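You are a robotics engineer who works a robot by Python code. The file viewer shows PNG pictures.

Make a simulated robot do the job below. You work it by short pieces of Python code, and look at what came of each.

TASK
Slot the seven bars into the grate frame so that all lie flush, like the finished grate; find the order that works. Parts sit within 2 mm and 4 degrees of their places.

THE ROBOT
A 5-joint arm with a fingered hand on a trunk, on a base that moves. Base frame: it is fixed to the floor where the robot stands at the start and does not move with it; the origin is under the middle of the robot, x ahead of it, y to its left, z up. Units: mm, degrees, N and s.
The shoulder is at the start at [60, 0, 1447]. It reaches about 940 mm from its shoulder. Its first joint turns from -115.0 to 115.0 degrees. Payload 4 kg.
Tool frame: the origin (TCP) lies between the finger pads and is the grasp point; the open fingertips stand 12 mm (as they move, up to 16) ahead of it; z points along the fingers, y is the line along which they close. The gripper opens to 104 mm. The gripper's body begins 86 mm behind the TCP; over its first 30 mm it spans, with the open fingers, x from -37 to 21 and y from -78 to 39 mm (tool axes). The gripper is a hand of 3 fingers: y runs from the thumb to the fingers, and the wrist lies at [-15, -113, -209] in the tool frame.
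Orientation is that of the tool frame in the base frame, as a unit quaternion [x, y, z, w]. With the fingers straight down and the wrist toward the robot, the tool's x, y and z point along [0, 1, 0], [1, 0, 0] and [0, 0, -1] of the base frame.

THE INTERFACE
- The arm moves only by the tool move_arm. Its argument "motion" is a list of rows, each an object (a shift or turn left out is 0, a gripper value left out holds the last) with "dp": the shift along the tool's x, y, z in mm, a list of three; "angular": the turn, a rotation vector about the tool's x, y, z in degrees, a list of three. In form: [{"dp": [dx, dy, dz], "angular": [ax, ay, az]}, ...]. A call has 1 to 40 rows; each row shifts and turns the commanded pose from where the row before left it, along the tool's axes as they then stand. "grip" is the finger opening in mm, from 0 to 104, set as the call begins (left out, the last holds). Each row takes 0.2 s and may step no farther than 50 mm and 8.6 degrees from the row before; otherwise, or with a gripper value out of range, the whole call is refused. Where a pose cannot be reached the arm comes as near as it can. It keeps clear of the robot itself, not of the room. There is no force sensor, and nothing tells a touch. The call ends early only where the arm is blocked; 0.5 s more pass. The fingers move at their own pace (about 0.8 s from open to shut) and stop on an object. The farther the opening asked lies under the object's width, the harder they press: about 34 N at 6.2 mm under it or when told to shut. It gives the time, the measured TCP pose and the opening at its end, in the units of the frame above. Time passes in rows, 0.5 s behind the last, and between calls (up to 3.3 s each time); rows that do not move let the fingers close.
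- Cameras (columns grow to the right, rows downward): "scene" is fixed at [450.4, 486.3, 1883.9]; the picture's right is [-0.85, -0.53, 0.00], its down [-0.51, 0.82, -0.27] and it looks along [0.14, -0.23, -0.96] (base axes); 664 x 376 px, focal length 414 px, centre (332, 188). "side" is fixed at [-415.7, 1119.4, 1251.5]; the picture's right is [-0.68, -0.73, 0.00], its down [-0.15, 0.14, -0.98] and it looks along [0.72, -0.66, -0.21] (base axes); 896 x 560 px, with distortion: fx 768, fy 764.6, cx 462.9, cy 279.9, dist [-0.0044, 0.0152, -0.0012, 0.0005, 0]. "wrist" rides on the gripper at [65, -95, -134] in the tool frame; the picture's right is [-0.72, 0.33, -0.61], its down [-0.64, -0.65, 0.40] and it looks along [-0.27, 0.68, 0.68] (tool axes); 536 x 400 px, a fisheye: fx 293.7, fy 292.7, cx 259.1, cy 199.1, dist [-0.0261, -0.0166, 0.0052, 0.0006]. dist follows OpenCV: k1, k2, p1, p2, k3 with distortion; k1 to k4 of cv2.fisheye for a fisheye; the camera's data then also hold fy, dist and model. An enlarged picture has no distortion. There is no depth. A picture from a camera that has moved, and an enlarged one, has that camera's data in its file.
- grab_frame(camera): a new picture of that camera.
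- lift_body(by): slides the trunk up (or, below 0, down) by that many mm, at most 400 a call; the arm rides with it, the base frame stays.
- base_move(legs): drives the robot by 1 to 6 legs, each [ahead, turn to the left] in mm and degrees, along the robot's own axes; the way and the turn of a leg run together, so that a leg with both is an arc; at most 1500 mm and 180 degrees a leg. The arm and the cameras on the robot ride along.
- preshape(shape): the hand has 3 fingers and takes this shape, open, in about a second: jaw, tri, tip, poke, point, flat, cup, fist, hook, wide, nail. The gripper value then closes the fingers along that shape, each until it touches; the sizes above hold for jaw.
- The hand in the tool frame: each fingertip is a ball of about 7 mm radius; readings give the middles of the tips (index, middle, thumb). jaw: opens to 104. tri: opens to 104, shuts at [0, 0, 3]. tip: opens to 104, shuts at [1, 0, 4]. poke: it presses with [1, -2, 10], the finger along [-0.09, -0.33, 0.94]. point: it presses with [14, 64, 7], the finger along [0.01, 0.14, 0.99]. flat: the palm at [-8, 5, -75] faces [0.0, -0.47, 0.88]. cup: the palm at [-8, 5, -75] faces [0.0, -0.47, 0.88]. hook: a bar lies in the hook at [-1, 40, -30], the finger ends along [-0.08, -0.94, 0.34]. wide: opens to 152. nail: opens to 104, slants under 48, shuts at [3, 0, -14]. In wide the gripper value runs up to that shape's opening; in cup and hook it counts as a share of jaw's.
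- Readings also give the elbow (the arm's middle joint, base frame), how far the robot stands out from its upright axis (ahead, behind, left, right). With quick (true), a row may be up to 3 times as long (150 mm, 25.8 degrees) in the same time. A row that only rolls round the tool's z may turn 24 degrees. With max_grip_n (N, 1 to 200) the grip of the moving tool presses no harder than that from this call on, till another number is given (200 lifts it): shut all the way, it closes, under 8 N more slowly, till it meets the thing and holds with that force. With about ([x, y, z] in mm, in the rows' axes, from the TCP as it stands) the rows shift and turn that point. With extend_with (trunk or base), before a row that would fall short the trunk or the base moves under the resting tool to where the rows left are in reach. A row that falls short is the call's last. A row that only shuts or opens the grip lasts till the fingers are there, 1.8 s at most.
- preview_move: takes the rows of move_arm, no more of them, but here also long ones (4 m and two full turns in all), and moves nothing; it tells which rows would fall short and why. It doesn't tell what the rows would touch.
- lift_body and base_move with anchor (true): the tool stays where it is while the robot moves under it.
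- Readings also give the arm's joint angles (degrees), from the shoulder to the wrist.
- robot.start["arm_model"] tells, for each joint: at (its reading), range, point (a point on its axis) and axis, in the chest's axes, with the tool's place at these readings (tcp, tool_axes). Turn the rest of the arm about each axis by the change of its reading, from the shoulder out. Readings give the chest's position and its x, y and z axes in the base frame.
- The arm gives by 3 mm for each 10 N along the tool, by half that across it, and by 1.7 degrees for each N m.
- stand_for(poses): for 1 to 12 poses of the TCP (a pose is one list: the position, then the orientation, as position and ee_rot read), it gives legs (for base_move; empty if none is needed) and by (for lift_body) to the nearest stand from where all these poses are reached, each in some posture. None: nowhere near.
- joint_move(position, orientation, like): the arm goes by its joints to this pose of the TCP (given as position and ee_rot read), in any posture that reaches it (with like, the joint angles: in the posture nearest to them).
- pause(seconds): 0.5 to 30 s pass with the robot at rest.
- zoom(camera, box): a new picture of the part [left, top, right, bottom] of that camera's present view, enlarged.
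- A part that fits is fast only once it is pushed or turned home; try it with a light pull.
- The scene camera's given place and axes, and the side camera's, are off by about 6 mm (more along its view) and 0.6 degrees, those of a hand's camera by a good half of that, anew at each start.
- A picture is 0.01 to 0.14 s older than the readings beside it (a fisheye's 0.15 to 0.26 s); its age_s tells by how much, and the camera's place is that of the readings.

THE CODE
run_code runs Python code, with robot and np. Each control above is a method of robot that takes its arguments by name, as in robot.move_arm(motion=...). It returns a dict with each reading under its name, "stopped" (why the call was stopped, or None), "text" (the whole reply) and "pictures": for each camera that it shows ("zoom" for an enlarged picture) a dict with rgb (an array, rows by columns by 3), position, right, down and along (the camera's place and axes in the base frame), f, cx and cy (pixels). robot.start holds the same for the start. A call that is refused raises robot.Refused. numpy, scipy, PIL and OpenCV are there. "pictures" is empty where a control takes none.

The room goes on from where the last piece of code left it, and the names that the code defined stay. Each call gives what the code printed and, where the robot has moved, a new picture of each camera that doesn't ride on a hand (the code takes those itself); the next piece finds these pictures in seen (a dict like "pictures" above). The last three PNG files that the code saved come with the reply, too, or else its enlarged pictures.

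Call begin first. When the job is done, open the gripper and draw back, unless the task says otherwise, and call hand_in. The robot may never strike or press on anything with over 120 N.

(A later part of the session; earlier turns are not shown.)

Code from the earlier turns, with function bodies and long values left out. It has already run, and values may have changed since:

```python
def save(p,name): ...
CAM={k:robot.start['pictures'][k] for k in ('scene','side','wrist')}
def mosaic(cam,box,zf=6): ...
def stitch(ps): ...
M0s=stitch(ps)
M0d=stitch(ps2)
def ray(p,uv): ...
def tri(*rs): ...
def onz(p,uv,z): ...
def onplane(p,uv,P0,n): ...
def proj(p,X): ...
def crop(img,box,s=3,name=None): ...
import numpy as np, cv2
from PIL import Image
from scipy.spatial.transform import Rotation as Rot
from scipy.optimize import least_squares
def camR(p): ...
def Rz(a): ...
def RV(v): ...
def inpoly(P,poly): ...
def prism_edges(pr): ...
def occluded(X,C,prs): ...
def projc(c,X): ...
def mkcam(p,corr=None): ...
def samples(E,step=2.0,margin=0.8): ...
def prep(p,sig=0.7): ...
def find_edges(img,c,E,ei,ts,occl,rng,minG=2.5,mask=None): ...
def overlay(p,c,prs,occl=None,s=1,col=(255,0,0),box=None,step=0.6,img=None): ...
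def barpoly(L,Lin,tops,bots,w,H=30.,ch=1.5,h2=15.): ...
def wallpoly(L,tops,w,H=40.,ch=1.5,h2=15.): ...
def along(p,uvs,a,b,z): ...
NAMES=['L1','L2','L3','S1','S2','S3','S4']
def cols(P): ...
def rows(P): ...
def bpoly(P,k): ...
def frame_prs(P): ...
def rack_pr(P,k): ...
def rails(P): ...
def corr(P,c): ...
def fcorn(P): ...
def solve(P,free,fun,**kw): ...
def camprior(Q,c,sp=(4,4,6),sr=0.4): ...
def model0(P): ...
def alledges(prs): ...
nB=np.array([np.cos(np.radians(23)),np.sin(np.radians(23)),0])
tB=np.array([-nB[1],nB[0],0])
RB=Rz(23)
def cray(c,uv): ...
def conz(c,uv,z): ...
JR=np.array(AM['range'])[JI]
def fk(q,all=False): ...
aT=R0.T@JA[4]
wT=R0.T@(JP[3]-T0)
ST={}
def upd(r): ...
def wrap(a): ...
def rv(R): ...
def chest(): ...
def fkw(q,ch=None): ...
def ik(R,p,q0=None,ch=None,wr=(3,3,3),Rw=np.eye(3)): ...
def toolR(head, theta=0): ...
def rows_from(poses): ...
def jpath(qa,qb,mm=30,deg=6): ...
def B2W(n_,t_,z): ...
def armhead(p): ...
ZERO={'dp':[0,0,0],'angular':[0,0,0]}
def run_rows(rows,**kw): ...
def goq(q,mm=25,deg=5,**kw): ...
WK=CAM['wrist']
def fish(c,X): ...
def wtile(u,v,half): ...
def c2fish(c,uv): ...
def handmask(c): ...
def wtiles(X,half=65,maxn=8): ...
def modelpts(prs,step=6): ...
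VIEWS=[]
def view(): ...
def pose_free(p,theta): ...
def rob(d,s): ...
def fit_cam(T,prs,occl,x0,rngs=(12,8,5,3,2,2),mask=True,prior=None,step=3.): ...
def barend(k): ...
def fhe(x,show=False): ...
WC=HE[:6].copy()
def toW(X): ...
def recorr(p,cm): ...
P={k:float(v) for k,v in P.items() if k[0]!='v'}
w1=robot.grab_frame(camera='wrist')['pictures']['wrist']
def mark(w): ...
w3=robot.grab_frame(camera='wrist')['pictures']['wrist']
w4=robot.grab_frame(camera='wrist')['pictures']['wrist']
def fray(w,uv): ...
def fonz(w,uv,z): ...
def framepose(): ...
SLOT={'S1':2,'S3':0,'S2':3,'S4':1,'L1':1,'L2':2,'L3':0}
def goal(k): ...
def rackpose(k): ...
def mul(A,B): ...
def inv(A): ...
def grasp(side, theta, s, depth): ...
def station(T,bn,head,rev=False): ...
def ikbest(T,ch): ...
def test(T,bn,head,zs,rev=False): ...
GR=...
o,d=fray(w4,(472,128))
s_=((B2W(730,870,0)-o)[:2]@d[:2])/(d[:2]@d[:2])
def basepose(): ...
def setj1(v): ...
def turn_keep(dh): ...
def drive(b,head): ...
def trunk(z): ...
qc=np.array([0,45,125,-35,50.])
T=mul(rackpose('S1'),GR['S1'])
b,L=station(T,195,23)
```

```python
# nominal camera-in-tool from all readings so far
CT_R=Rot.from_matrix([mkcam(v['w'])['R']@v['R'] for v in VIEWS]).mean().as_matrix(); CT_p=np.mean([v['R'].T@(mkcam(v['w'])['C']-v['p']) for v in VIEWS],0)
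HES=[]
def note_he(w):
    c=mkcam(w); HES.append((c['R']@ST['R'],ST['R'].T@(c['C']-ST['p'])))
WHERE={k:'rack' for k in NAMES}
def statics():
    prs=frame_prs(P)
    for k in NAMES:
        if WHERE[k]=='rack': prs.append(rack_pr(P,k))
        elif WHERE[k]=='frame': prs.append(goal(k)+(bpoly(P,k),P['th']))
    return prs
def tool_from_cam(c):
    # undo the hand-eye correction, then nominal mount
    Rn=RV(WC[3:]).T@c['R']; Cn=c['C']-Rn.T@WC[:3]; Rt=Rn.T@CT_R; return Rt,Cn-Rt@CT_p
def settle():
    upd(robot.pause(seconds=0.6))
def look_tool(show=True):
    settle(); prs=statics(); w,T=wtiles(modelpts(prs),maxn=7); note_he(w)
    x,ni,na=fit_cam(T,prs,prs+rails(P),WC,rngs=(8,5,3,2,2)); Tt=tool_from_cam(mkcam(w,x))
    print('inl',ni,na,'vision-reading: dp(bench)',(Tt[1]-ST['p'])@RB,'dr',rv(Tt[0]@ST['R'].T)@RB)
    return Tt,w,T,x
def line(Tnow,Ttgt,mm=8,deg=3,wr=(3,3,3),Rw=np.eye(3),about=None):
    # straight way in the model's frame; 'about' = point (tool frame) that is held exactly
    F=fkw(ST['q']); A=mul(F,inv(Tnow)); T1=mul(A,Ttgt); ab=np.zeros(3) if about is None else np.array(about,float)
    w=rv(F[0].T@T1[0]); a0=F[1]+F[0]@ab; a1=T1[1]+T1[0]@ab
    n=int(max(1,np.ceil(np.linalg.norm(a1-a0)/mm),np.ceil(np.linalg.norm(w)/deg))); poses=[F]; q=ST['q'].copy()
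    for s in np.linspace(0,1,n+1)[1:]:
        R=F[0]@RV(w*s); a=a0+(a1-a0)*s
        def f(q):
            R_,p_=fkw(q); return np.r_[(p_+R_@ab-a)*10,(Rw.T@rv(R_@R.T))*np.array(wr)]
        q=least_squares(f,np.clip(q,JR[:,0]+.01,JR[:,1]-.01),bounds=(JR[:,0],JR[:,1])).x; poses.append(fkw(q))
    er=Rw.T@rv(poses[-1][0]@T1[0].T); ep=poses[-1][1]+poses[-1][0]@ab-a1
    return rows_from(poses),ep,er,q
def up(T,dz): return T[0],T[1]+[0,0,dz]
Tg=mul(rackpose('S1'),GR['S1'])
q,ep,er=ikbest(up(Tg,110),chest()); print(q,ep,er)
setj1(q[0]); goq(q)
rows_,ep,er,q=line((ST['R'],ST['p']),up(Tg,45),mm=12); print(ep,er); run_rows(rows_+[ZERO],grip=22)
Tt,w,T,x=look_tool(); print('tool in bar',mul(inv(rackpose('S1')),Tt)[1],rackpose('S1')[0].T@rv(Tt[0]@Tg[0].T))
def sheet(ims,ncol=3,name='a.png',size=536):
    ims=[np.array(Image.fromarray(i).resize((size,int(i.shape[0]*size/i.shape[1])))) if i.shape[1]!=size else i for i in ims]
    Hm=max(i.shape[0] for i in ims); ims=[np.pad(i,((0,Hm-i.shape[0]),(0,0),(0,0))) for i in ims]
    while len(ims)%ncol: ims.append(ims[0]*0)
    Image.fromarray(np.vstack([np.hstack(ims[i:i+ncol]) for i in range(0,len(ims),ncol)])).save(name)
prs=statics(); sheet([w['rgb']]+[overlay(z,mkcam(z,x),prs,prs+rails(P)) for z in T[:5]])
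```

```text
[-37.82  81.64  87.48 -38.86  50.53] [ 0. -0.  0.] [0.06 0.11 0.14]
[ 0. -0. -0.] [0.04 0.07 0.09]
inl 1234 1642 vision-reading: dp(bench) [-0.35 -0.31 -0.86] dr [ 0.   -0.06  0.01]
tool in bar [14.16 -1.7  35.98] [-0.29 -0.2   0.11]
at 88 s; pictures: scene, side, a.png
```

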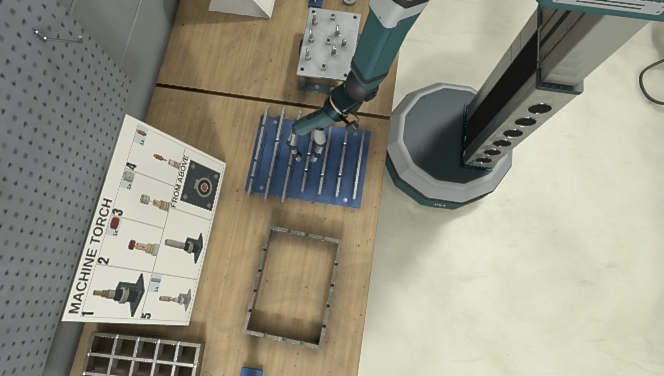

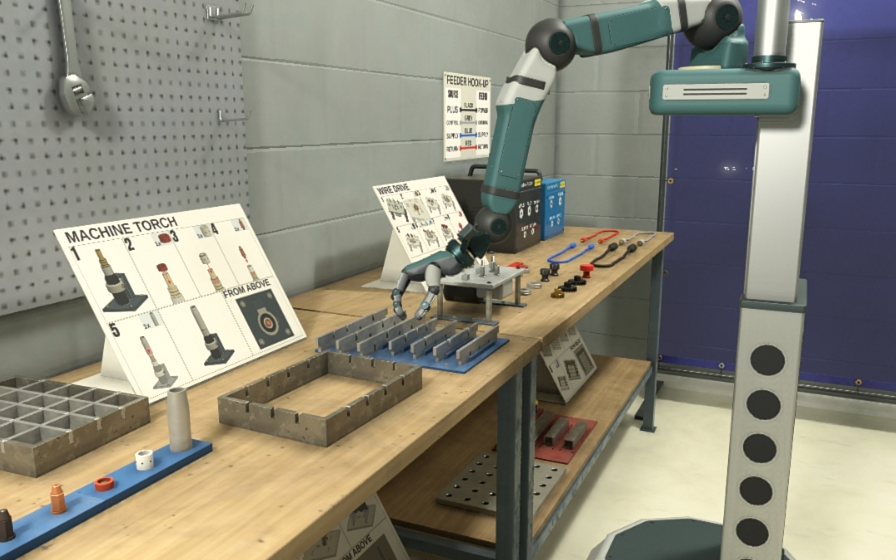

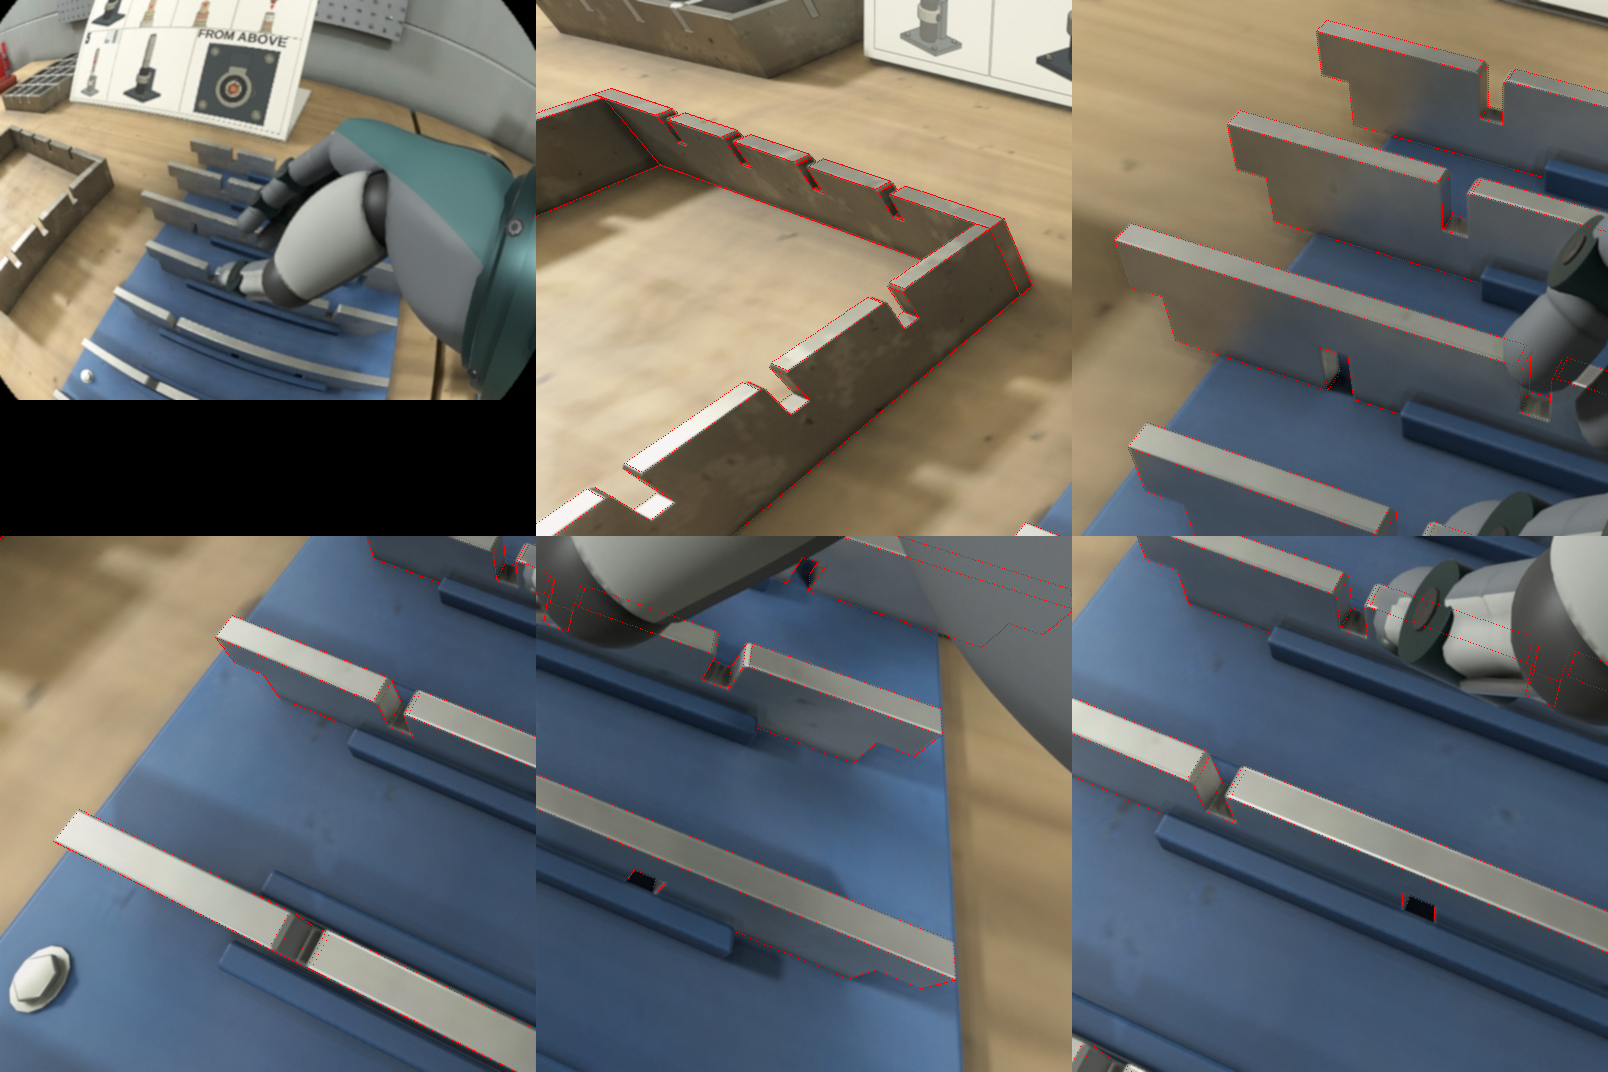

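```python
def grasp(side,theta,s,depth): return toolR(90*side,theta),np.array([s,0.5*side,-depth],float)
GR={'S1':grasp(-1,-36,13,7),'S3':grasp(-1,-36,20,7),'S2':grasp(1,36,16,4),'S4':grasp(1,36,16,4),'L1':grasp(1,0,-3,5),'L3':grasp(1,0,-3,5)}
def tips_in(Tt,B):
    return np.array([B[0].T@(Tt[0]@np.array(f)+Tt[1]-B[1]) for f in ST['r']['fingertips']])
Tg=mul(rackpose('S1'),GR['S1'])
rows_,ep,er,q=line(Tt,Tg,mm=5); print(ep,er); run_rows(rows_+[ZERO])
Tt,w,T,x=look_tool(); B=rackpose('S1'); print('tool in bar',mul(inv(B),Tt)[1],B[0].T@rv(Tt[0]@Tg[0].T)); print(tips_in(Tt,B))
def fzoom(cam,X,zf=6):
    c=mkcam(CAM[cam],corr(P,cam)); u=projc(c,np.array(X,float)); H,W=CAM[cam]['rgb'].shape[:2]; hw,hh=W/zf/2,H/zf/2
    u=[float(np.clip(u[0],hw,W-hw)),float(np.clip(u[1],hh,H-hh))]
    return robot.zoom(camera=cam,box=[u[0]-hw,u[1]-hh,u[0]+hw,u[1]+hh])['pictures']['zoom']
save(fzoom('side',Tt[1]),'a.png'); save(fzoom('scene',Tt[1]),'b.png'); save(wtile(250,255,55),'c.png')
```

```text
[ 0. -0.  0.] [0.02 0.04 0.05]
inl 930 1294 vision-reading: dp(bench) [-0.64 -0.4  -0.82] dr [-0.08  0.07 -0.03]
tool in bar [12.47 -0.84 -6.48] [ 0.07 -0.14 -0.12]
[[ 19.22 -18.25  -6.13]
 [  5.87 -18.91 -16.  ]
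 [ 14.63  18.46  -9.37]]
at 91 s; pictures: scene, side, a.png, b.png, c.png
```

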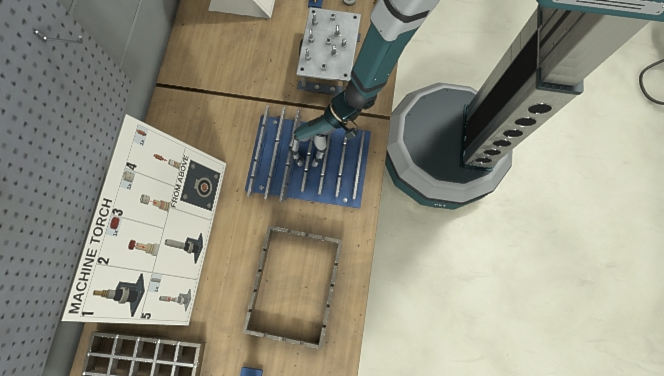

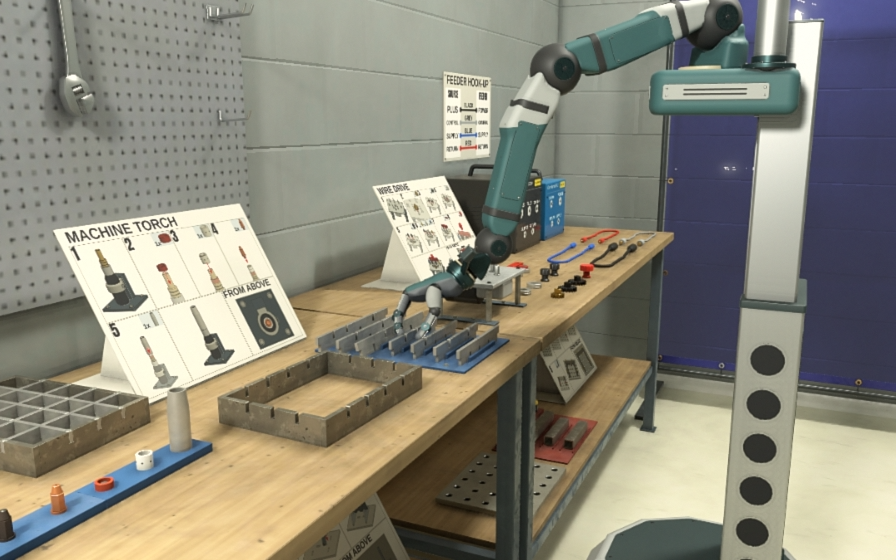

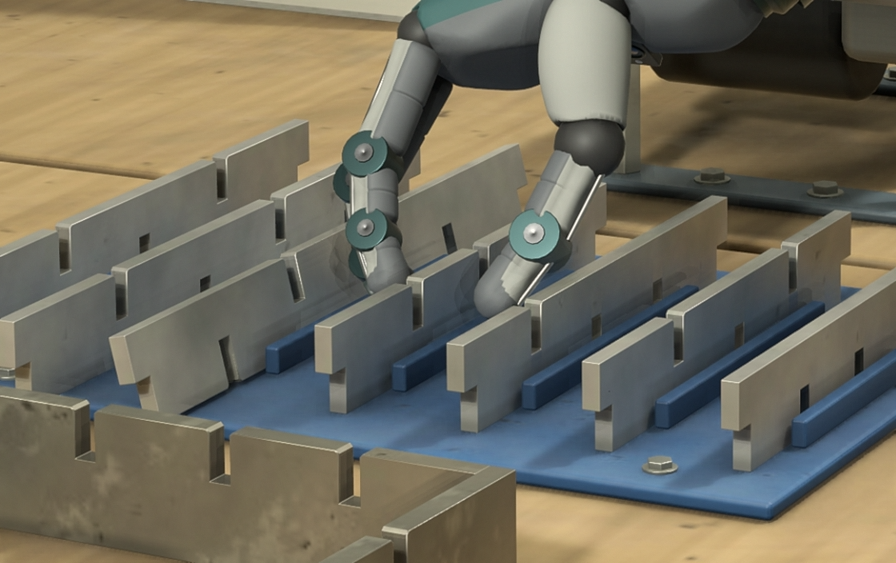

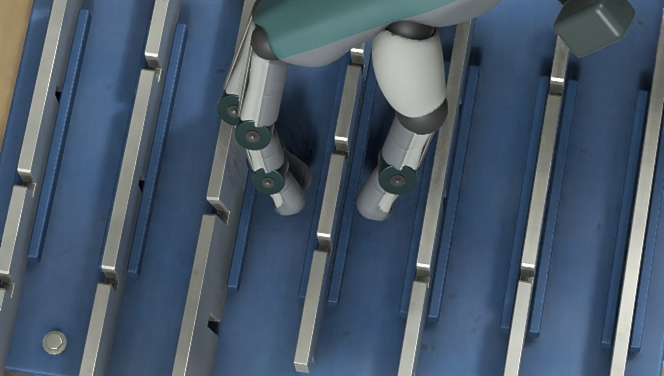

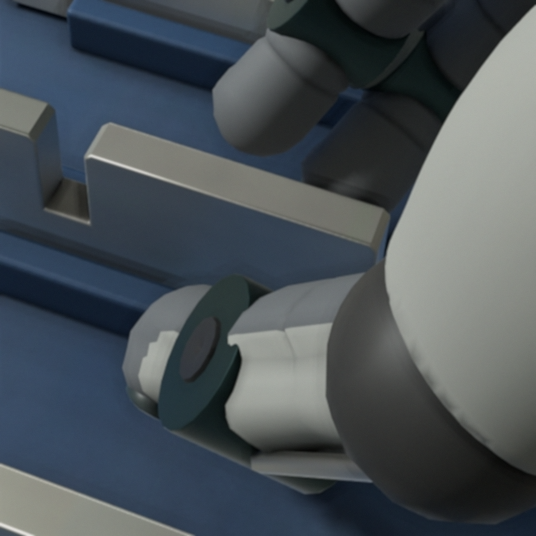

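```python
def dpose(B,x): return B[0]@RV(x[3:6]),B[1]+B[0]@np.asarray(x[:3])
def seg_ray_mask(C,X,caps):
    # True where the sight line from C to X is free of the capsules
    ok=np.ones(len(X),bool); d=C-X; L=np.linalg.norm(d,axis=1); d=d/L[:,None]
    for a,b,r in caps:
        for s in np.linspace(0,1,int(np.linalg.norm(b-a)/(r*0.5))+2):
            p=a+(b-a)*s; t=np.clip(((p-X)*d).sum(1),0,L); ok&=np.linalg.norm(X+t[:,None]*d-p,axis=1)>r
    return ok
def armcaps(Tt=None):
    Rc,pc,h=chest(); R,p,js=fk(ST['q'],True); js=js@Rc.T+pc; R,p=Tt if Tt is not None else (ST['R'],ST['p'])
    W=lambda *v: R@np.array(v,float)+p; ft=np.array(ST['r']['fingertips'])
    caps=[(js[1],js[2],90),(js[2],js[3],72),(js[3],W(-10,-45,-115),50),(W(-8,-45,-115),W(-5,25,-80),36),(W(65,-95,-134),W(66,-105,-150),28),(W(65,-100,-145),W(0,-70,-150),16)]
    for f,k,b in ((ft[0],(8,ft[0][1]+20,-35),(10,30,-75)),(ft[1],(-13,ft[1][1]+20,-35),(-14,30,-75)),(ft[2],(0,ft[2][1]-22,-45),(0,-35,-90))):
        caps+=[(W(*f),W(*k),12.5),(W(*k),W(*b),17)]
    caps+=[(pc+Rc@[-60,-180,-160],pc+Rc@[-60,180,-160],200),(pc+Rc@[-150,0,-1400],pc+Rc@[-150,0,100],140)]
    return caps
def fit_obj(views,B0,poly,occl,rngs=(6,4,2.5,2),sig=(3,3,3,3,3,3),step=2.,x0=None):
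    # views: list of (pic, cam, maskfun)
    El=prism_edges((np.eye(3),np.zeros(3),poly,P['th'])); ei,ts=samples(El,step); Xl=El[ei,0]+ts[:,None]*(El[ei,1]-El[ei,0]); x=np.zeros(6) if x0 is None else np.array(x0,float)
    for z,c,m in views:
        if '_im' not in z: z['_im']=prep(z); z['_im2']=prep(z,1.6)
    for rng in rngs:
        B=dpose(B0,x); pr=B+(poly,P['th']); E=prism_edges(pr); obs=[]
        for z,c,m in views:
            i,q,nr,G=find_edges(z['_im2'] if rng>6 else z['_im'],c,E,ei,ts,occl+[pr],rng,minG=1.5 if rng>6 else 2.2,mask=m); obs.append((c,Xl[i],q,nr,G))
        def res(x):
            B=dpose(B0,x); return [((projc(c,Xi@B[0].T+B[1])-q)*nr).sum(1) for c,Xi,q,nr,G in obs]
        def f(x): return np.concatenate([rob(d,max(rng/3.5,0.6))*np.clip(o[4]/8,0.3,1) for d,o in zip(res(x),obs)]+[x/np.array(sig)])
        r=least_squares(f,x,max_nfev=20); x=r.x
    d=res(x); sd=np.sqrt(np.diag(np.linalg.inv(r.jac.T@r.jac)))
    return dpose(B0,x),x,[(int((abs(e)<0.9).sum()),len(e)) for e in d],sd
def fview(cam,X,zf=6,caps=None):
    z=fzoom(cam,X,zf); c=mkcam(z,corr(P,cam)); caps=armcaps() if caps is None else caps
    return z,c,(lambda X,uv: seg_ray_mask(c['C'],X,caps))
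B=rackpose('L3'); V=[fview('side',B[1]),fview('scene',B[1]+tB*60),fview('scene',B[1]-tB*60)]
oc=[rack_pr(P,k) for k in NAMES if k!='L3']+frame_prs(P)+rails(P)
best=None
for a in (-10,-14,-18):
    x0=[0,-a*0.4,0,a,0,0]; res=fit_obj(V,B,bpoly(P,'L3'),oc,rngs=(10,7,4,2.5,2),sig=(9,)*3+(20,3,3),x0=x0); print(res[1:])
    if best is None or sum(i for i,_ in res[2])>sum(i for i,_ in best[2]): best=res
pr=best[0]+(bpoly(P,'L3'),6.)
Image.fromarray(overlay(V[0][0],V[0][1],[pr],oc+[pr])).save('a.png')
z=fzoom('scene',Tt[1]); zs=fzoom('side',Tt[1]); c1=mkcam(z,corr(P,'scene')); c2=mkcam(zs,corr(P,'side'))
for nm,a,b in [('idx PIP',(251,137),(363,152)),('idx DIP',(267,182),(364,228)),('thumb IP',(397,181),(532,233)),('mid PIP',(235,110),(353,181))]:
    X,e=tri(cray(c1,a),cray(c2,b)); print(nm,Tt[0].T@(X-Tt[1]),'in S1',rackpose('S1')[0].T@(X-rackpose('S1')[1]),np.round(e,1))
crop(z['rgb'],(170,40,400,260),4,'b.png'); crop(zs['rgb'],(260,100,520,400),3,'c.png')
```

```text
(array([  0.1 ,   5.8 ,  -0.01, -12.88,   0.04,   0.  ]), [(191, 203), (153, 162), (48, 50)], array([0.04, 0.03, 0.03, 0.14, 0.02, 0.02]))
(array([  0.1 ,   5.8 ,  -0.01, -12.88,   0.04,   0.  ]), [(191, 203), (153, 162), (48, 50)], array([0.04, 0.03, 0.03, 0.14, 0.02, 0.02]))
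(array([  0.1 ,   5.8 ,  -0.01, -12.88,   0.04,   0.  ]), [(191, 203), (153, 162), (48, 50)], array([0.04, 0.03, 0.03, 0.14, 0.02, 0.02]))
idx PIP [ 17.42  33.63 -33.08] in S1 [  6.95 -34.5   30.47] [0.3 0.3]
idx DIP [14.59 26.59 -8.62] in S1 [ 19.11 -27.46   9.05] [0. 0.]
thumb IP [  9.41 -29.3  -15.65] in S1 [10.9  28.45 11.74] [0.1 0.1]
mid PIP [ -3.94  45.57 -30.61] in S1 [ -8.86 -46.39  15.86] [0.4 0.4]
at 91 s; pictures: a.png, b.png, c.png
```

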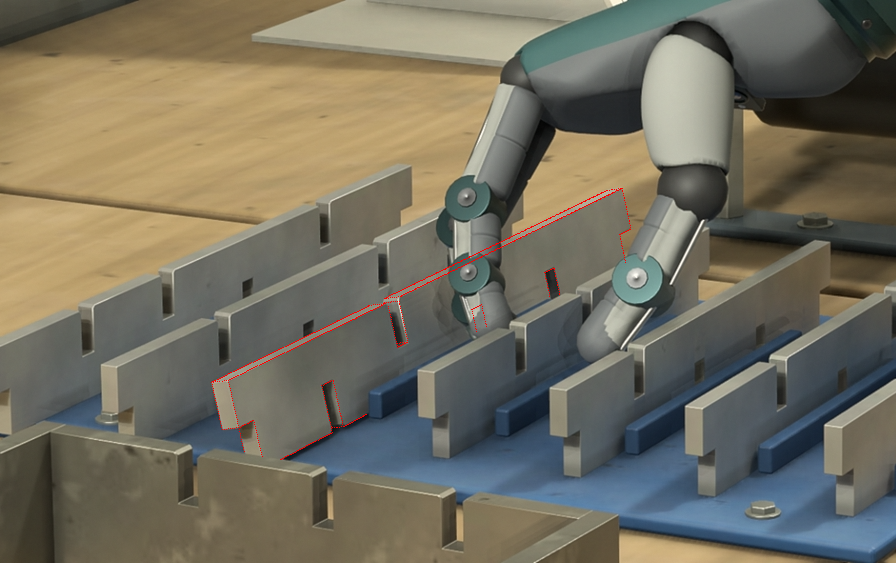

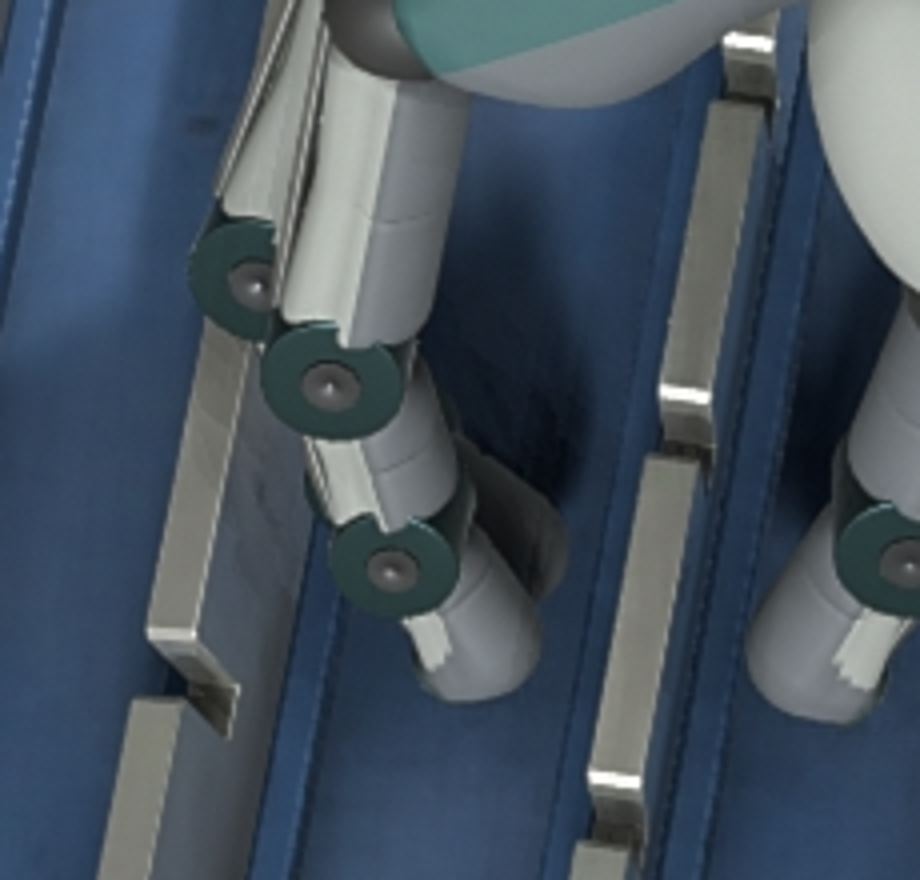

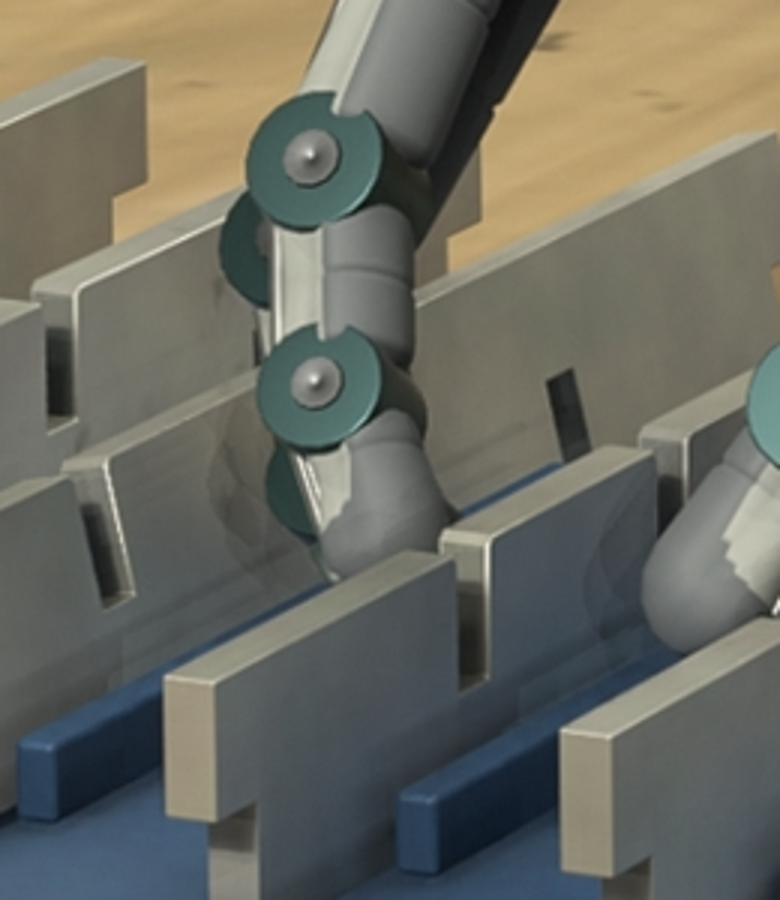

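```python
GR.update({'S1':grasp(-1,-36,13,3.8),'S3':grasp(-1,-36,20,3.8),'S2':grasp(1,36,16,6.5),'S4':grasp(1,36,16,6.5)})
Tg=mul(rackpose('S1'),GR['S1'])
rows_,ep,er,q=line(Tt,Tg,mm=1.5); print(ep,er); run_rows(rows_+[ZERO])
run_rows([ZERO,ZERO],grip=16); run_rows([ZERO,ZERO],grip=11)
def fit_rack(k,tilts=(0,),Tt=None):
    B=rackpose(k); caps=armcaps(Tt); V=[fview('side',B[1],caps=caps),fview('scene',B[1]+tB*60,caps=caps),fview('scene',B[1]-tB*60,caps=caps)]
    oc=[rack_pr(P,j) for j in NAMES if j!=k and WHERE[j]=='rack']+frame_prs(P)+rails(P); best=None
    for a in tilts:
        res=fit_obj(V,B,bpoly(P,k),oc,rngs=(8,5,3,2),sig=(9,)*3+(20,3,3),x0=[0,-a*0.45,0,a,0,0])
        if best is None or sum(i for i,_ in res[2])>sum(i for i,_ in best[2]): best=res
    print(k,best[1],best[2]); return best
Tt,w,T,x=look_tool(); B=rackpose('S1'); print('tool in bar',mul(inv(B),Tt)[1],B[0].T@rv(Tt[0]@Tg[0].T)); print(tips_in(Tt,B))
fit_rack('L3',(0,-6,-12),Tt)
save(fzoom('side',Tt[1]),'a.png'); save(fzoom('scene',Tt[1]),'b.png'); save(wtile(250,255,55),'c.png')
```

```text
[ 0. -0.  0.] [0.02 0.03 0.04]
inl 901 1348 vision-reading: dp(bench) [-0.33 -0.44  0.21] dr [ 0.04  0.01 -0.01]
tool in bar [13.6  -0.67 -4.45] [ 0.1  -0.19 -0.07]
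[[ 20.9  -11.88  -4.82]
 [  6.61 -13.84 -14.41]
 [ 15.25  12.93  -6.83]]
L3 [  0.11   5.81  -0.02 -12.81   0.05   0.01] [(176, 187), (156, 166), (53, 54)]
at 94 s; pictures: scene, side, a.png, b.png, c.png
```

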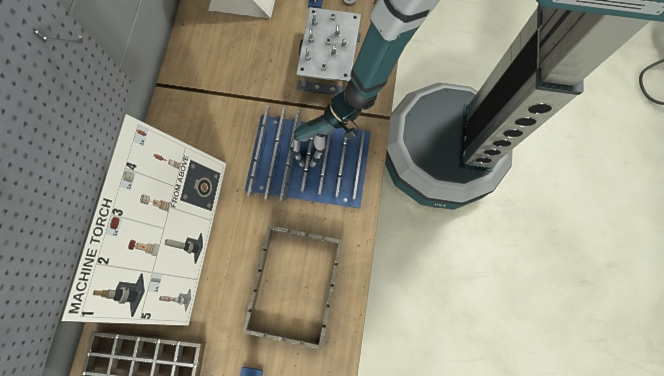

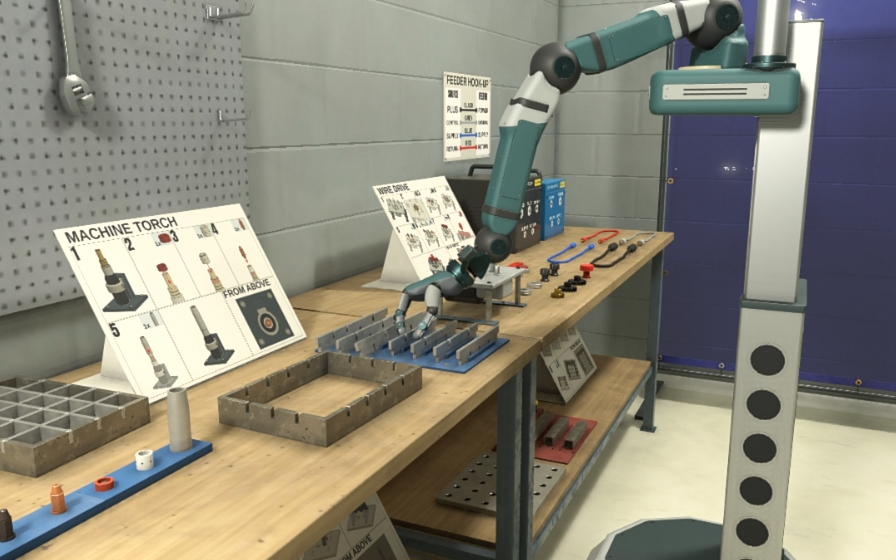

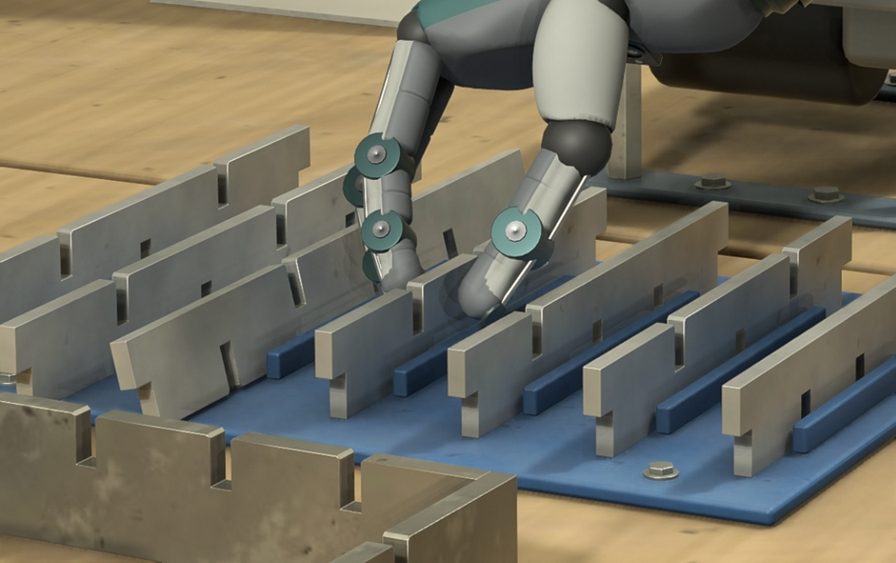

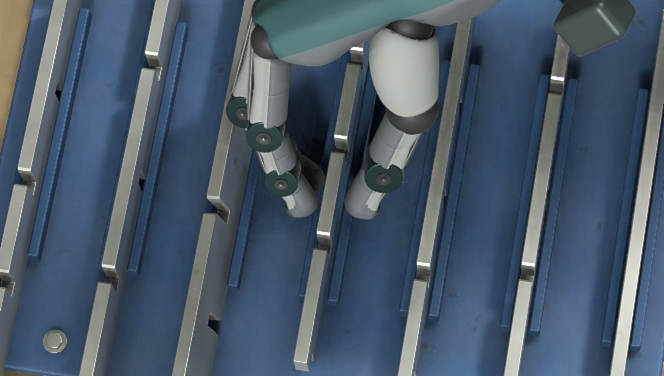

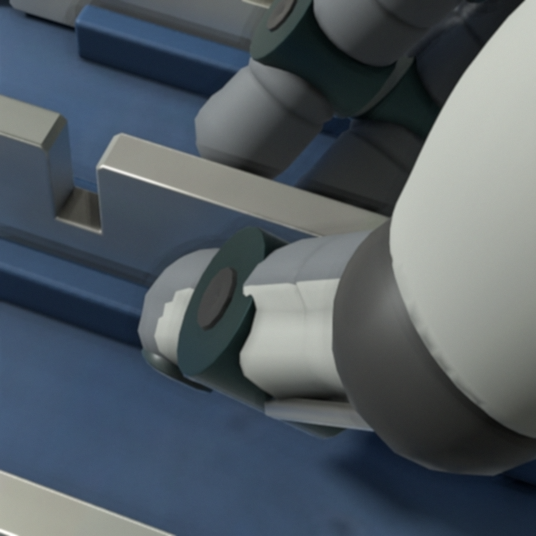

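```python
rows_,ep,er,q=line(Tt,up(Tg,0.3),mm=1.5); run_rows(rows_+[ZERO])
print(ST['r']['fingertips'],ST['g'])
run_rows([ZERO]*4,grip=0); print(ST['r']['fingertips'],ST['g'])
Tt,w,T,x=look_tool(); B=rackpose('S1'); print('tool in bar',mul(inv(B),Tt)[1],B[0].T@rv(Tt[0]@Tg[0].T)); print(tips_in(Tt,B),ST['g'])
fit_rack('S1',(0,),Tt)
save(fzoom('side',Tt[1]),'a.png'); save(fzoom('scene',Tt[1]),'b.png'); save(wtile(250,255,55),'c.png')
```

```text
[[5.7, 11.2, 4.6], [-11.5, 13.2, 3.9], [-0.1, -13.6, 2.9]] 9.0
[[5.4, 9.6, 4.7], [-12.9, 11.1, 3.9], [1.1, -5.5, 2.5]] 1.2
inl 769 1079 vision-reading: dp(bench) [-0.66 -0.57 -1.05] dr [ 0.1  -0.03  0.1 ]
tool in bar [13.11 -1.71 -2.91] [-0.16 -0.32 -0.1 ]
[[ 20.23 -11.32  -3.47]
 [  5.01 -12.82 -13.66]
 [ 15.49   3.79  -4.29]] 1.2
S1 [-0.47 -3.63 -0.11  6.38  0.19 -0.03] [(76, 88), (135, 144), (43, 45)]
at 97 s; pictures: scene, side, a.png, b.png, c.png
```

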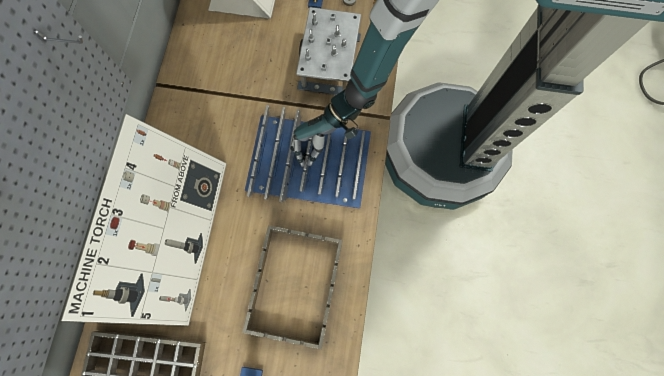

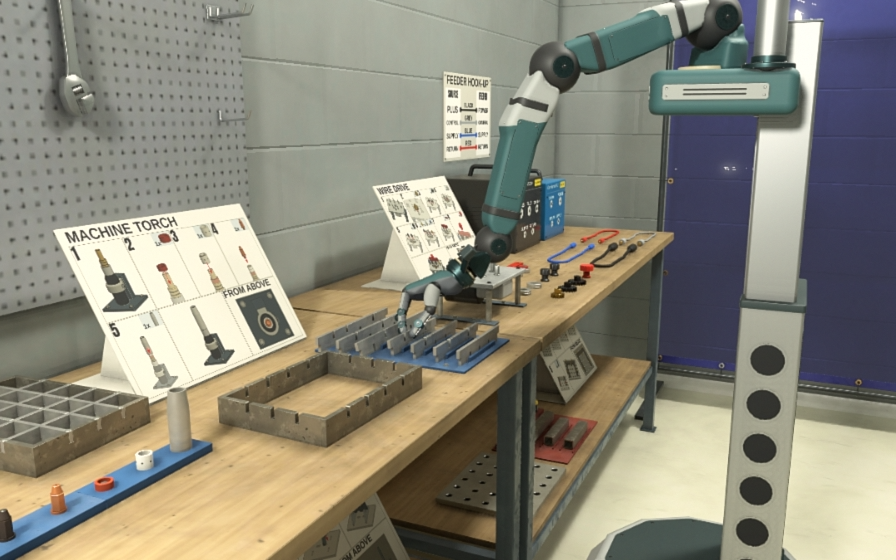

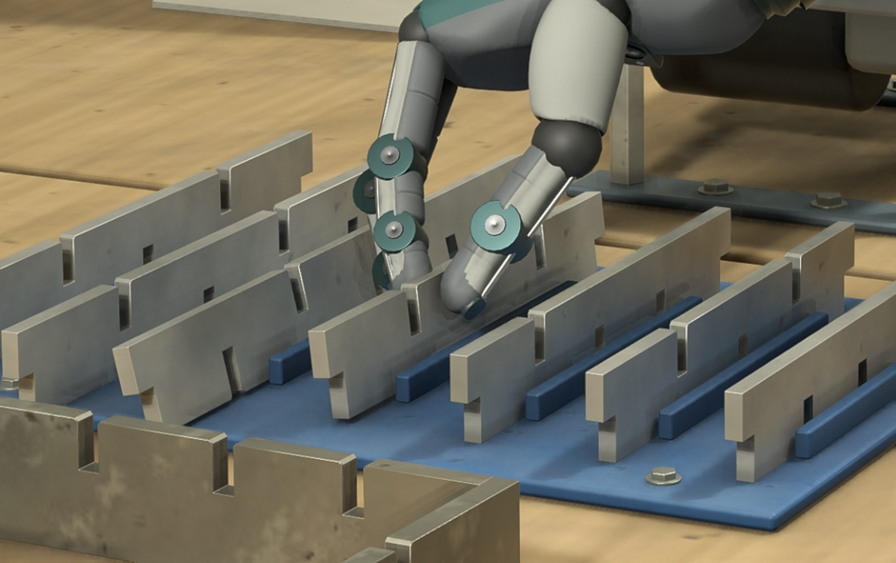

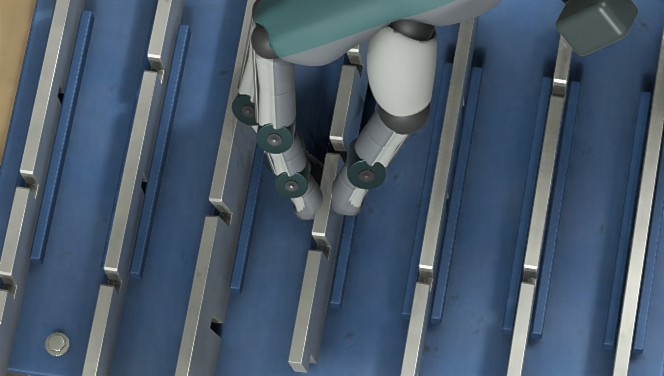

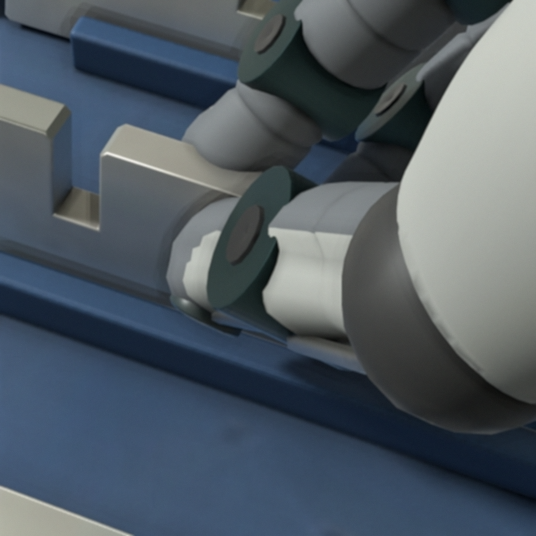

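```python
cd6=mkcam(M0d,corr(P,'side')); cs6=mkcam(M0s,corr(P,'scene')); B=rackpose('S4')
def loc(B,X): return B[0].T@(X-B[1])
def cplane(c,uv,P0,n):
    o,d=cray(c,uv); return o+d*((P0-o)@n)/(d@n)
pt=lambda u,v:(1460+u/4,130+v/4)
b1=conz(cd6,pt(408,970),P['bz']-29.8); b2=conz(cd6,pt(357,964),P['bz']-29.8); print(loc(B,b1),loc(B,b2))
for u,v in [(408,866),(357,858),(380,850)]: print(loc(B,cplane(cd6,pt(u,v),b1,B[0][:,0])))
z=fzoom('scene',Tt[1]); crop(z['rgb'],(220,90,400,250),5,'b.png')
c=mkcam(w,x); u=fish(c,Tt[1])[0]; save(wtile(u[0]+10,u[1],35),'c.png')
```

```text
[-57.99  -7.99 -29.8 ] [-58.25  -3.95 -29.8 ]
[-57.99  -7.94 -21.7 ]
[-57.99  -3.79 -21.63]
[-57.99  -5.66 -20.76]
at 97 s; pictures: b.png, c.png
```

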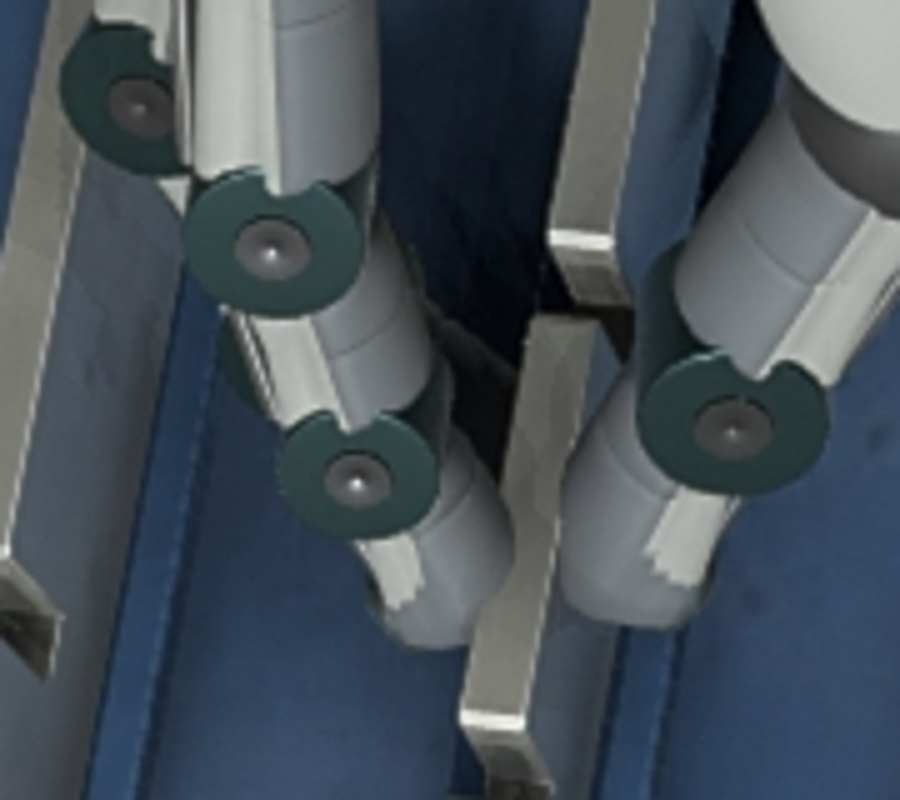

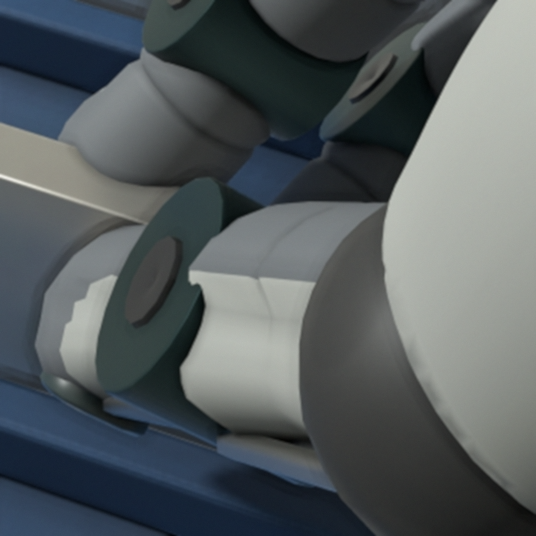

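```python
def shift(dw,mm=1.5,**kw):
    Tn=(ST['R'],ST['p']); rows_,ep,er,q=line(Tn,(Tn[0],Tn[1]+np.array(dw,float)),mm=mm); return run_rows(rows_+[ZERO],**kw)
def fit_fixed(k,B0,rngs=(6,4,2.5,2),Tt=None):
    caps=armcaps(Tt); e=B0[0][:,0]*60; V=[fview('side',B0[1],caps=caps),fview('scene',B0[1]+e,caps=caps),fview('scene',B0[1]-e,caps=caps)]
    oc=[rack_pr(P,j) for j in NAMES if j!=k and WHERE[j]=='rack']+frame_prs(P)+rails(P)
    return fit_obj(V,B0,bpoly(P,k),oc,rngs=rngs,sig=(9,)*3+(20,3,3))
Bn=dpose(rackpose('S1'),[-0.47,-3.63,-0.11,6.38,0.19,0])
for i in range(2):
    shift([0,0,3]); settle(); print(ST['r']['fingertips'],ST['g'])
    res=fit_fixed('S1',up(Bn,3),rngs=(10,6,4,2)); Bn=res[0]; D=mul(inv(rackpose('S1')),Bn); print(D[1],rv(D[0]),res[2])
save(fzoom('side',Tt[1]),'a.png'); z=fzoom('scene',Tt[1]); crop(z['rgb'],(220,90,400,250),5,'b.png'); save(wtile(u[0]+10,u[1],35),'c.png')
```

```text
[[5.4, 9.6, 4.7], [-13.3, 11.3, 4.4], [1.2, -5.0, 2.3]] 1.1
[-0.52 -3.48  1.28] [ 6.31 -0.66 -0.02] [(120, 132), (145, 155), (42, 44)]
[[5.7, 8.2, 4.3], [-12.0, 8.3, 4.5], [-0.2, -6.2, 1.3]] 0.5
[-0.45 -1.42  4.81] [ 3.99 -1.08  0.3 ] [(116, 129), (122, 132), (32, 33)]
at 100 s; pictures: scene, side, a.png, b.png, c.png
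```

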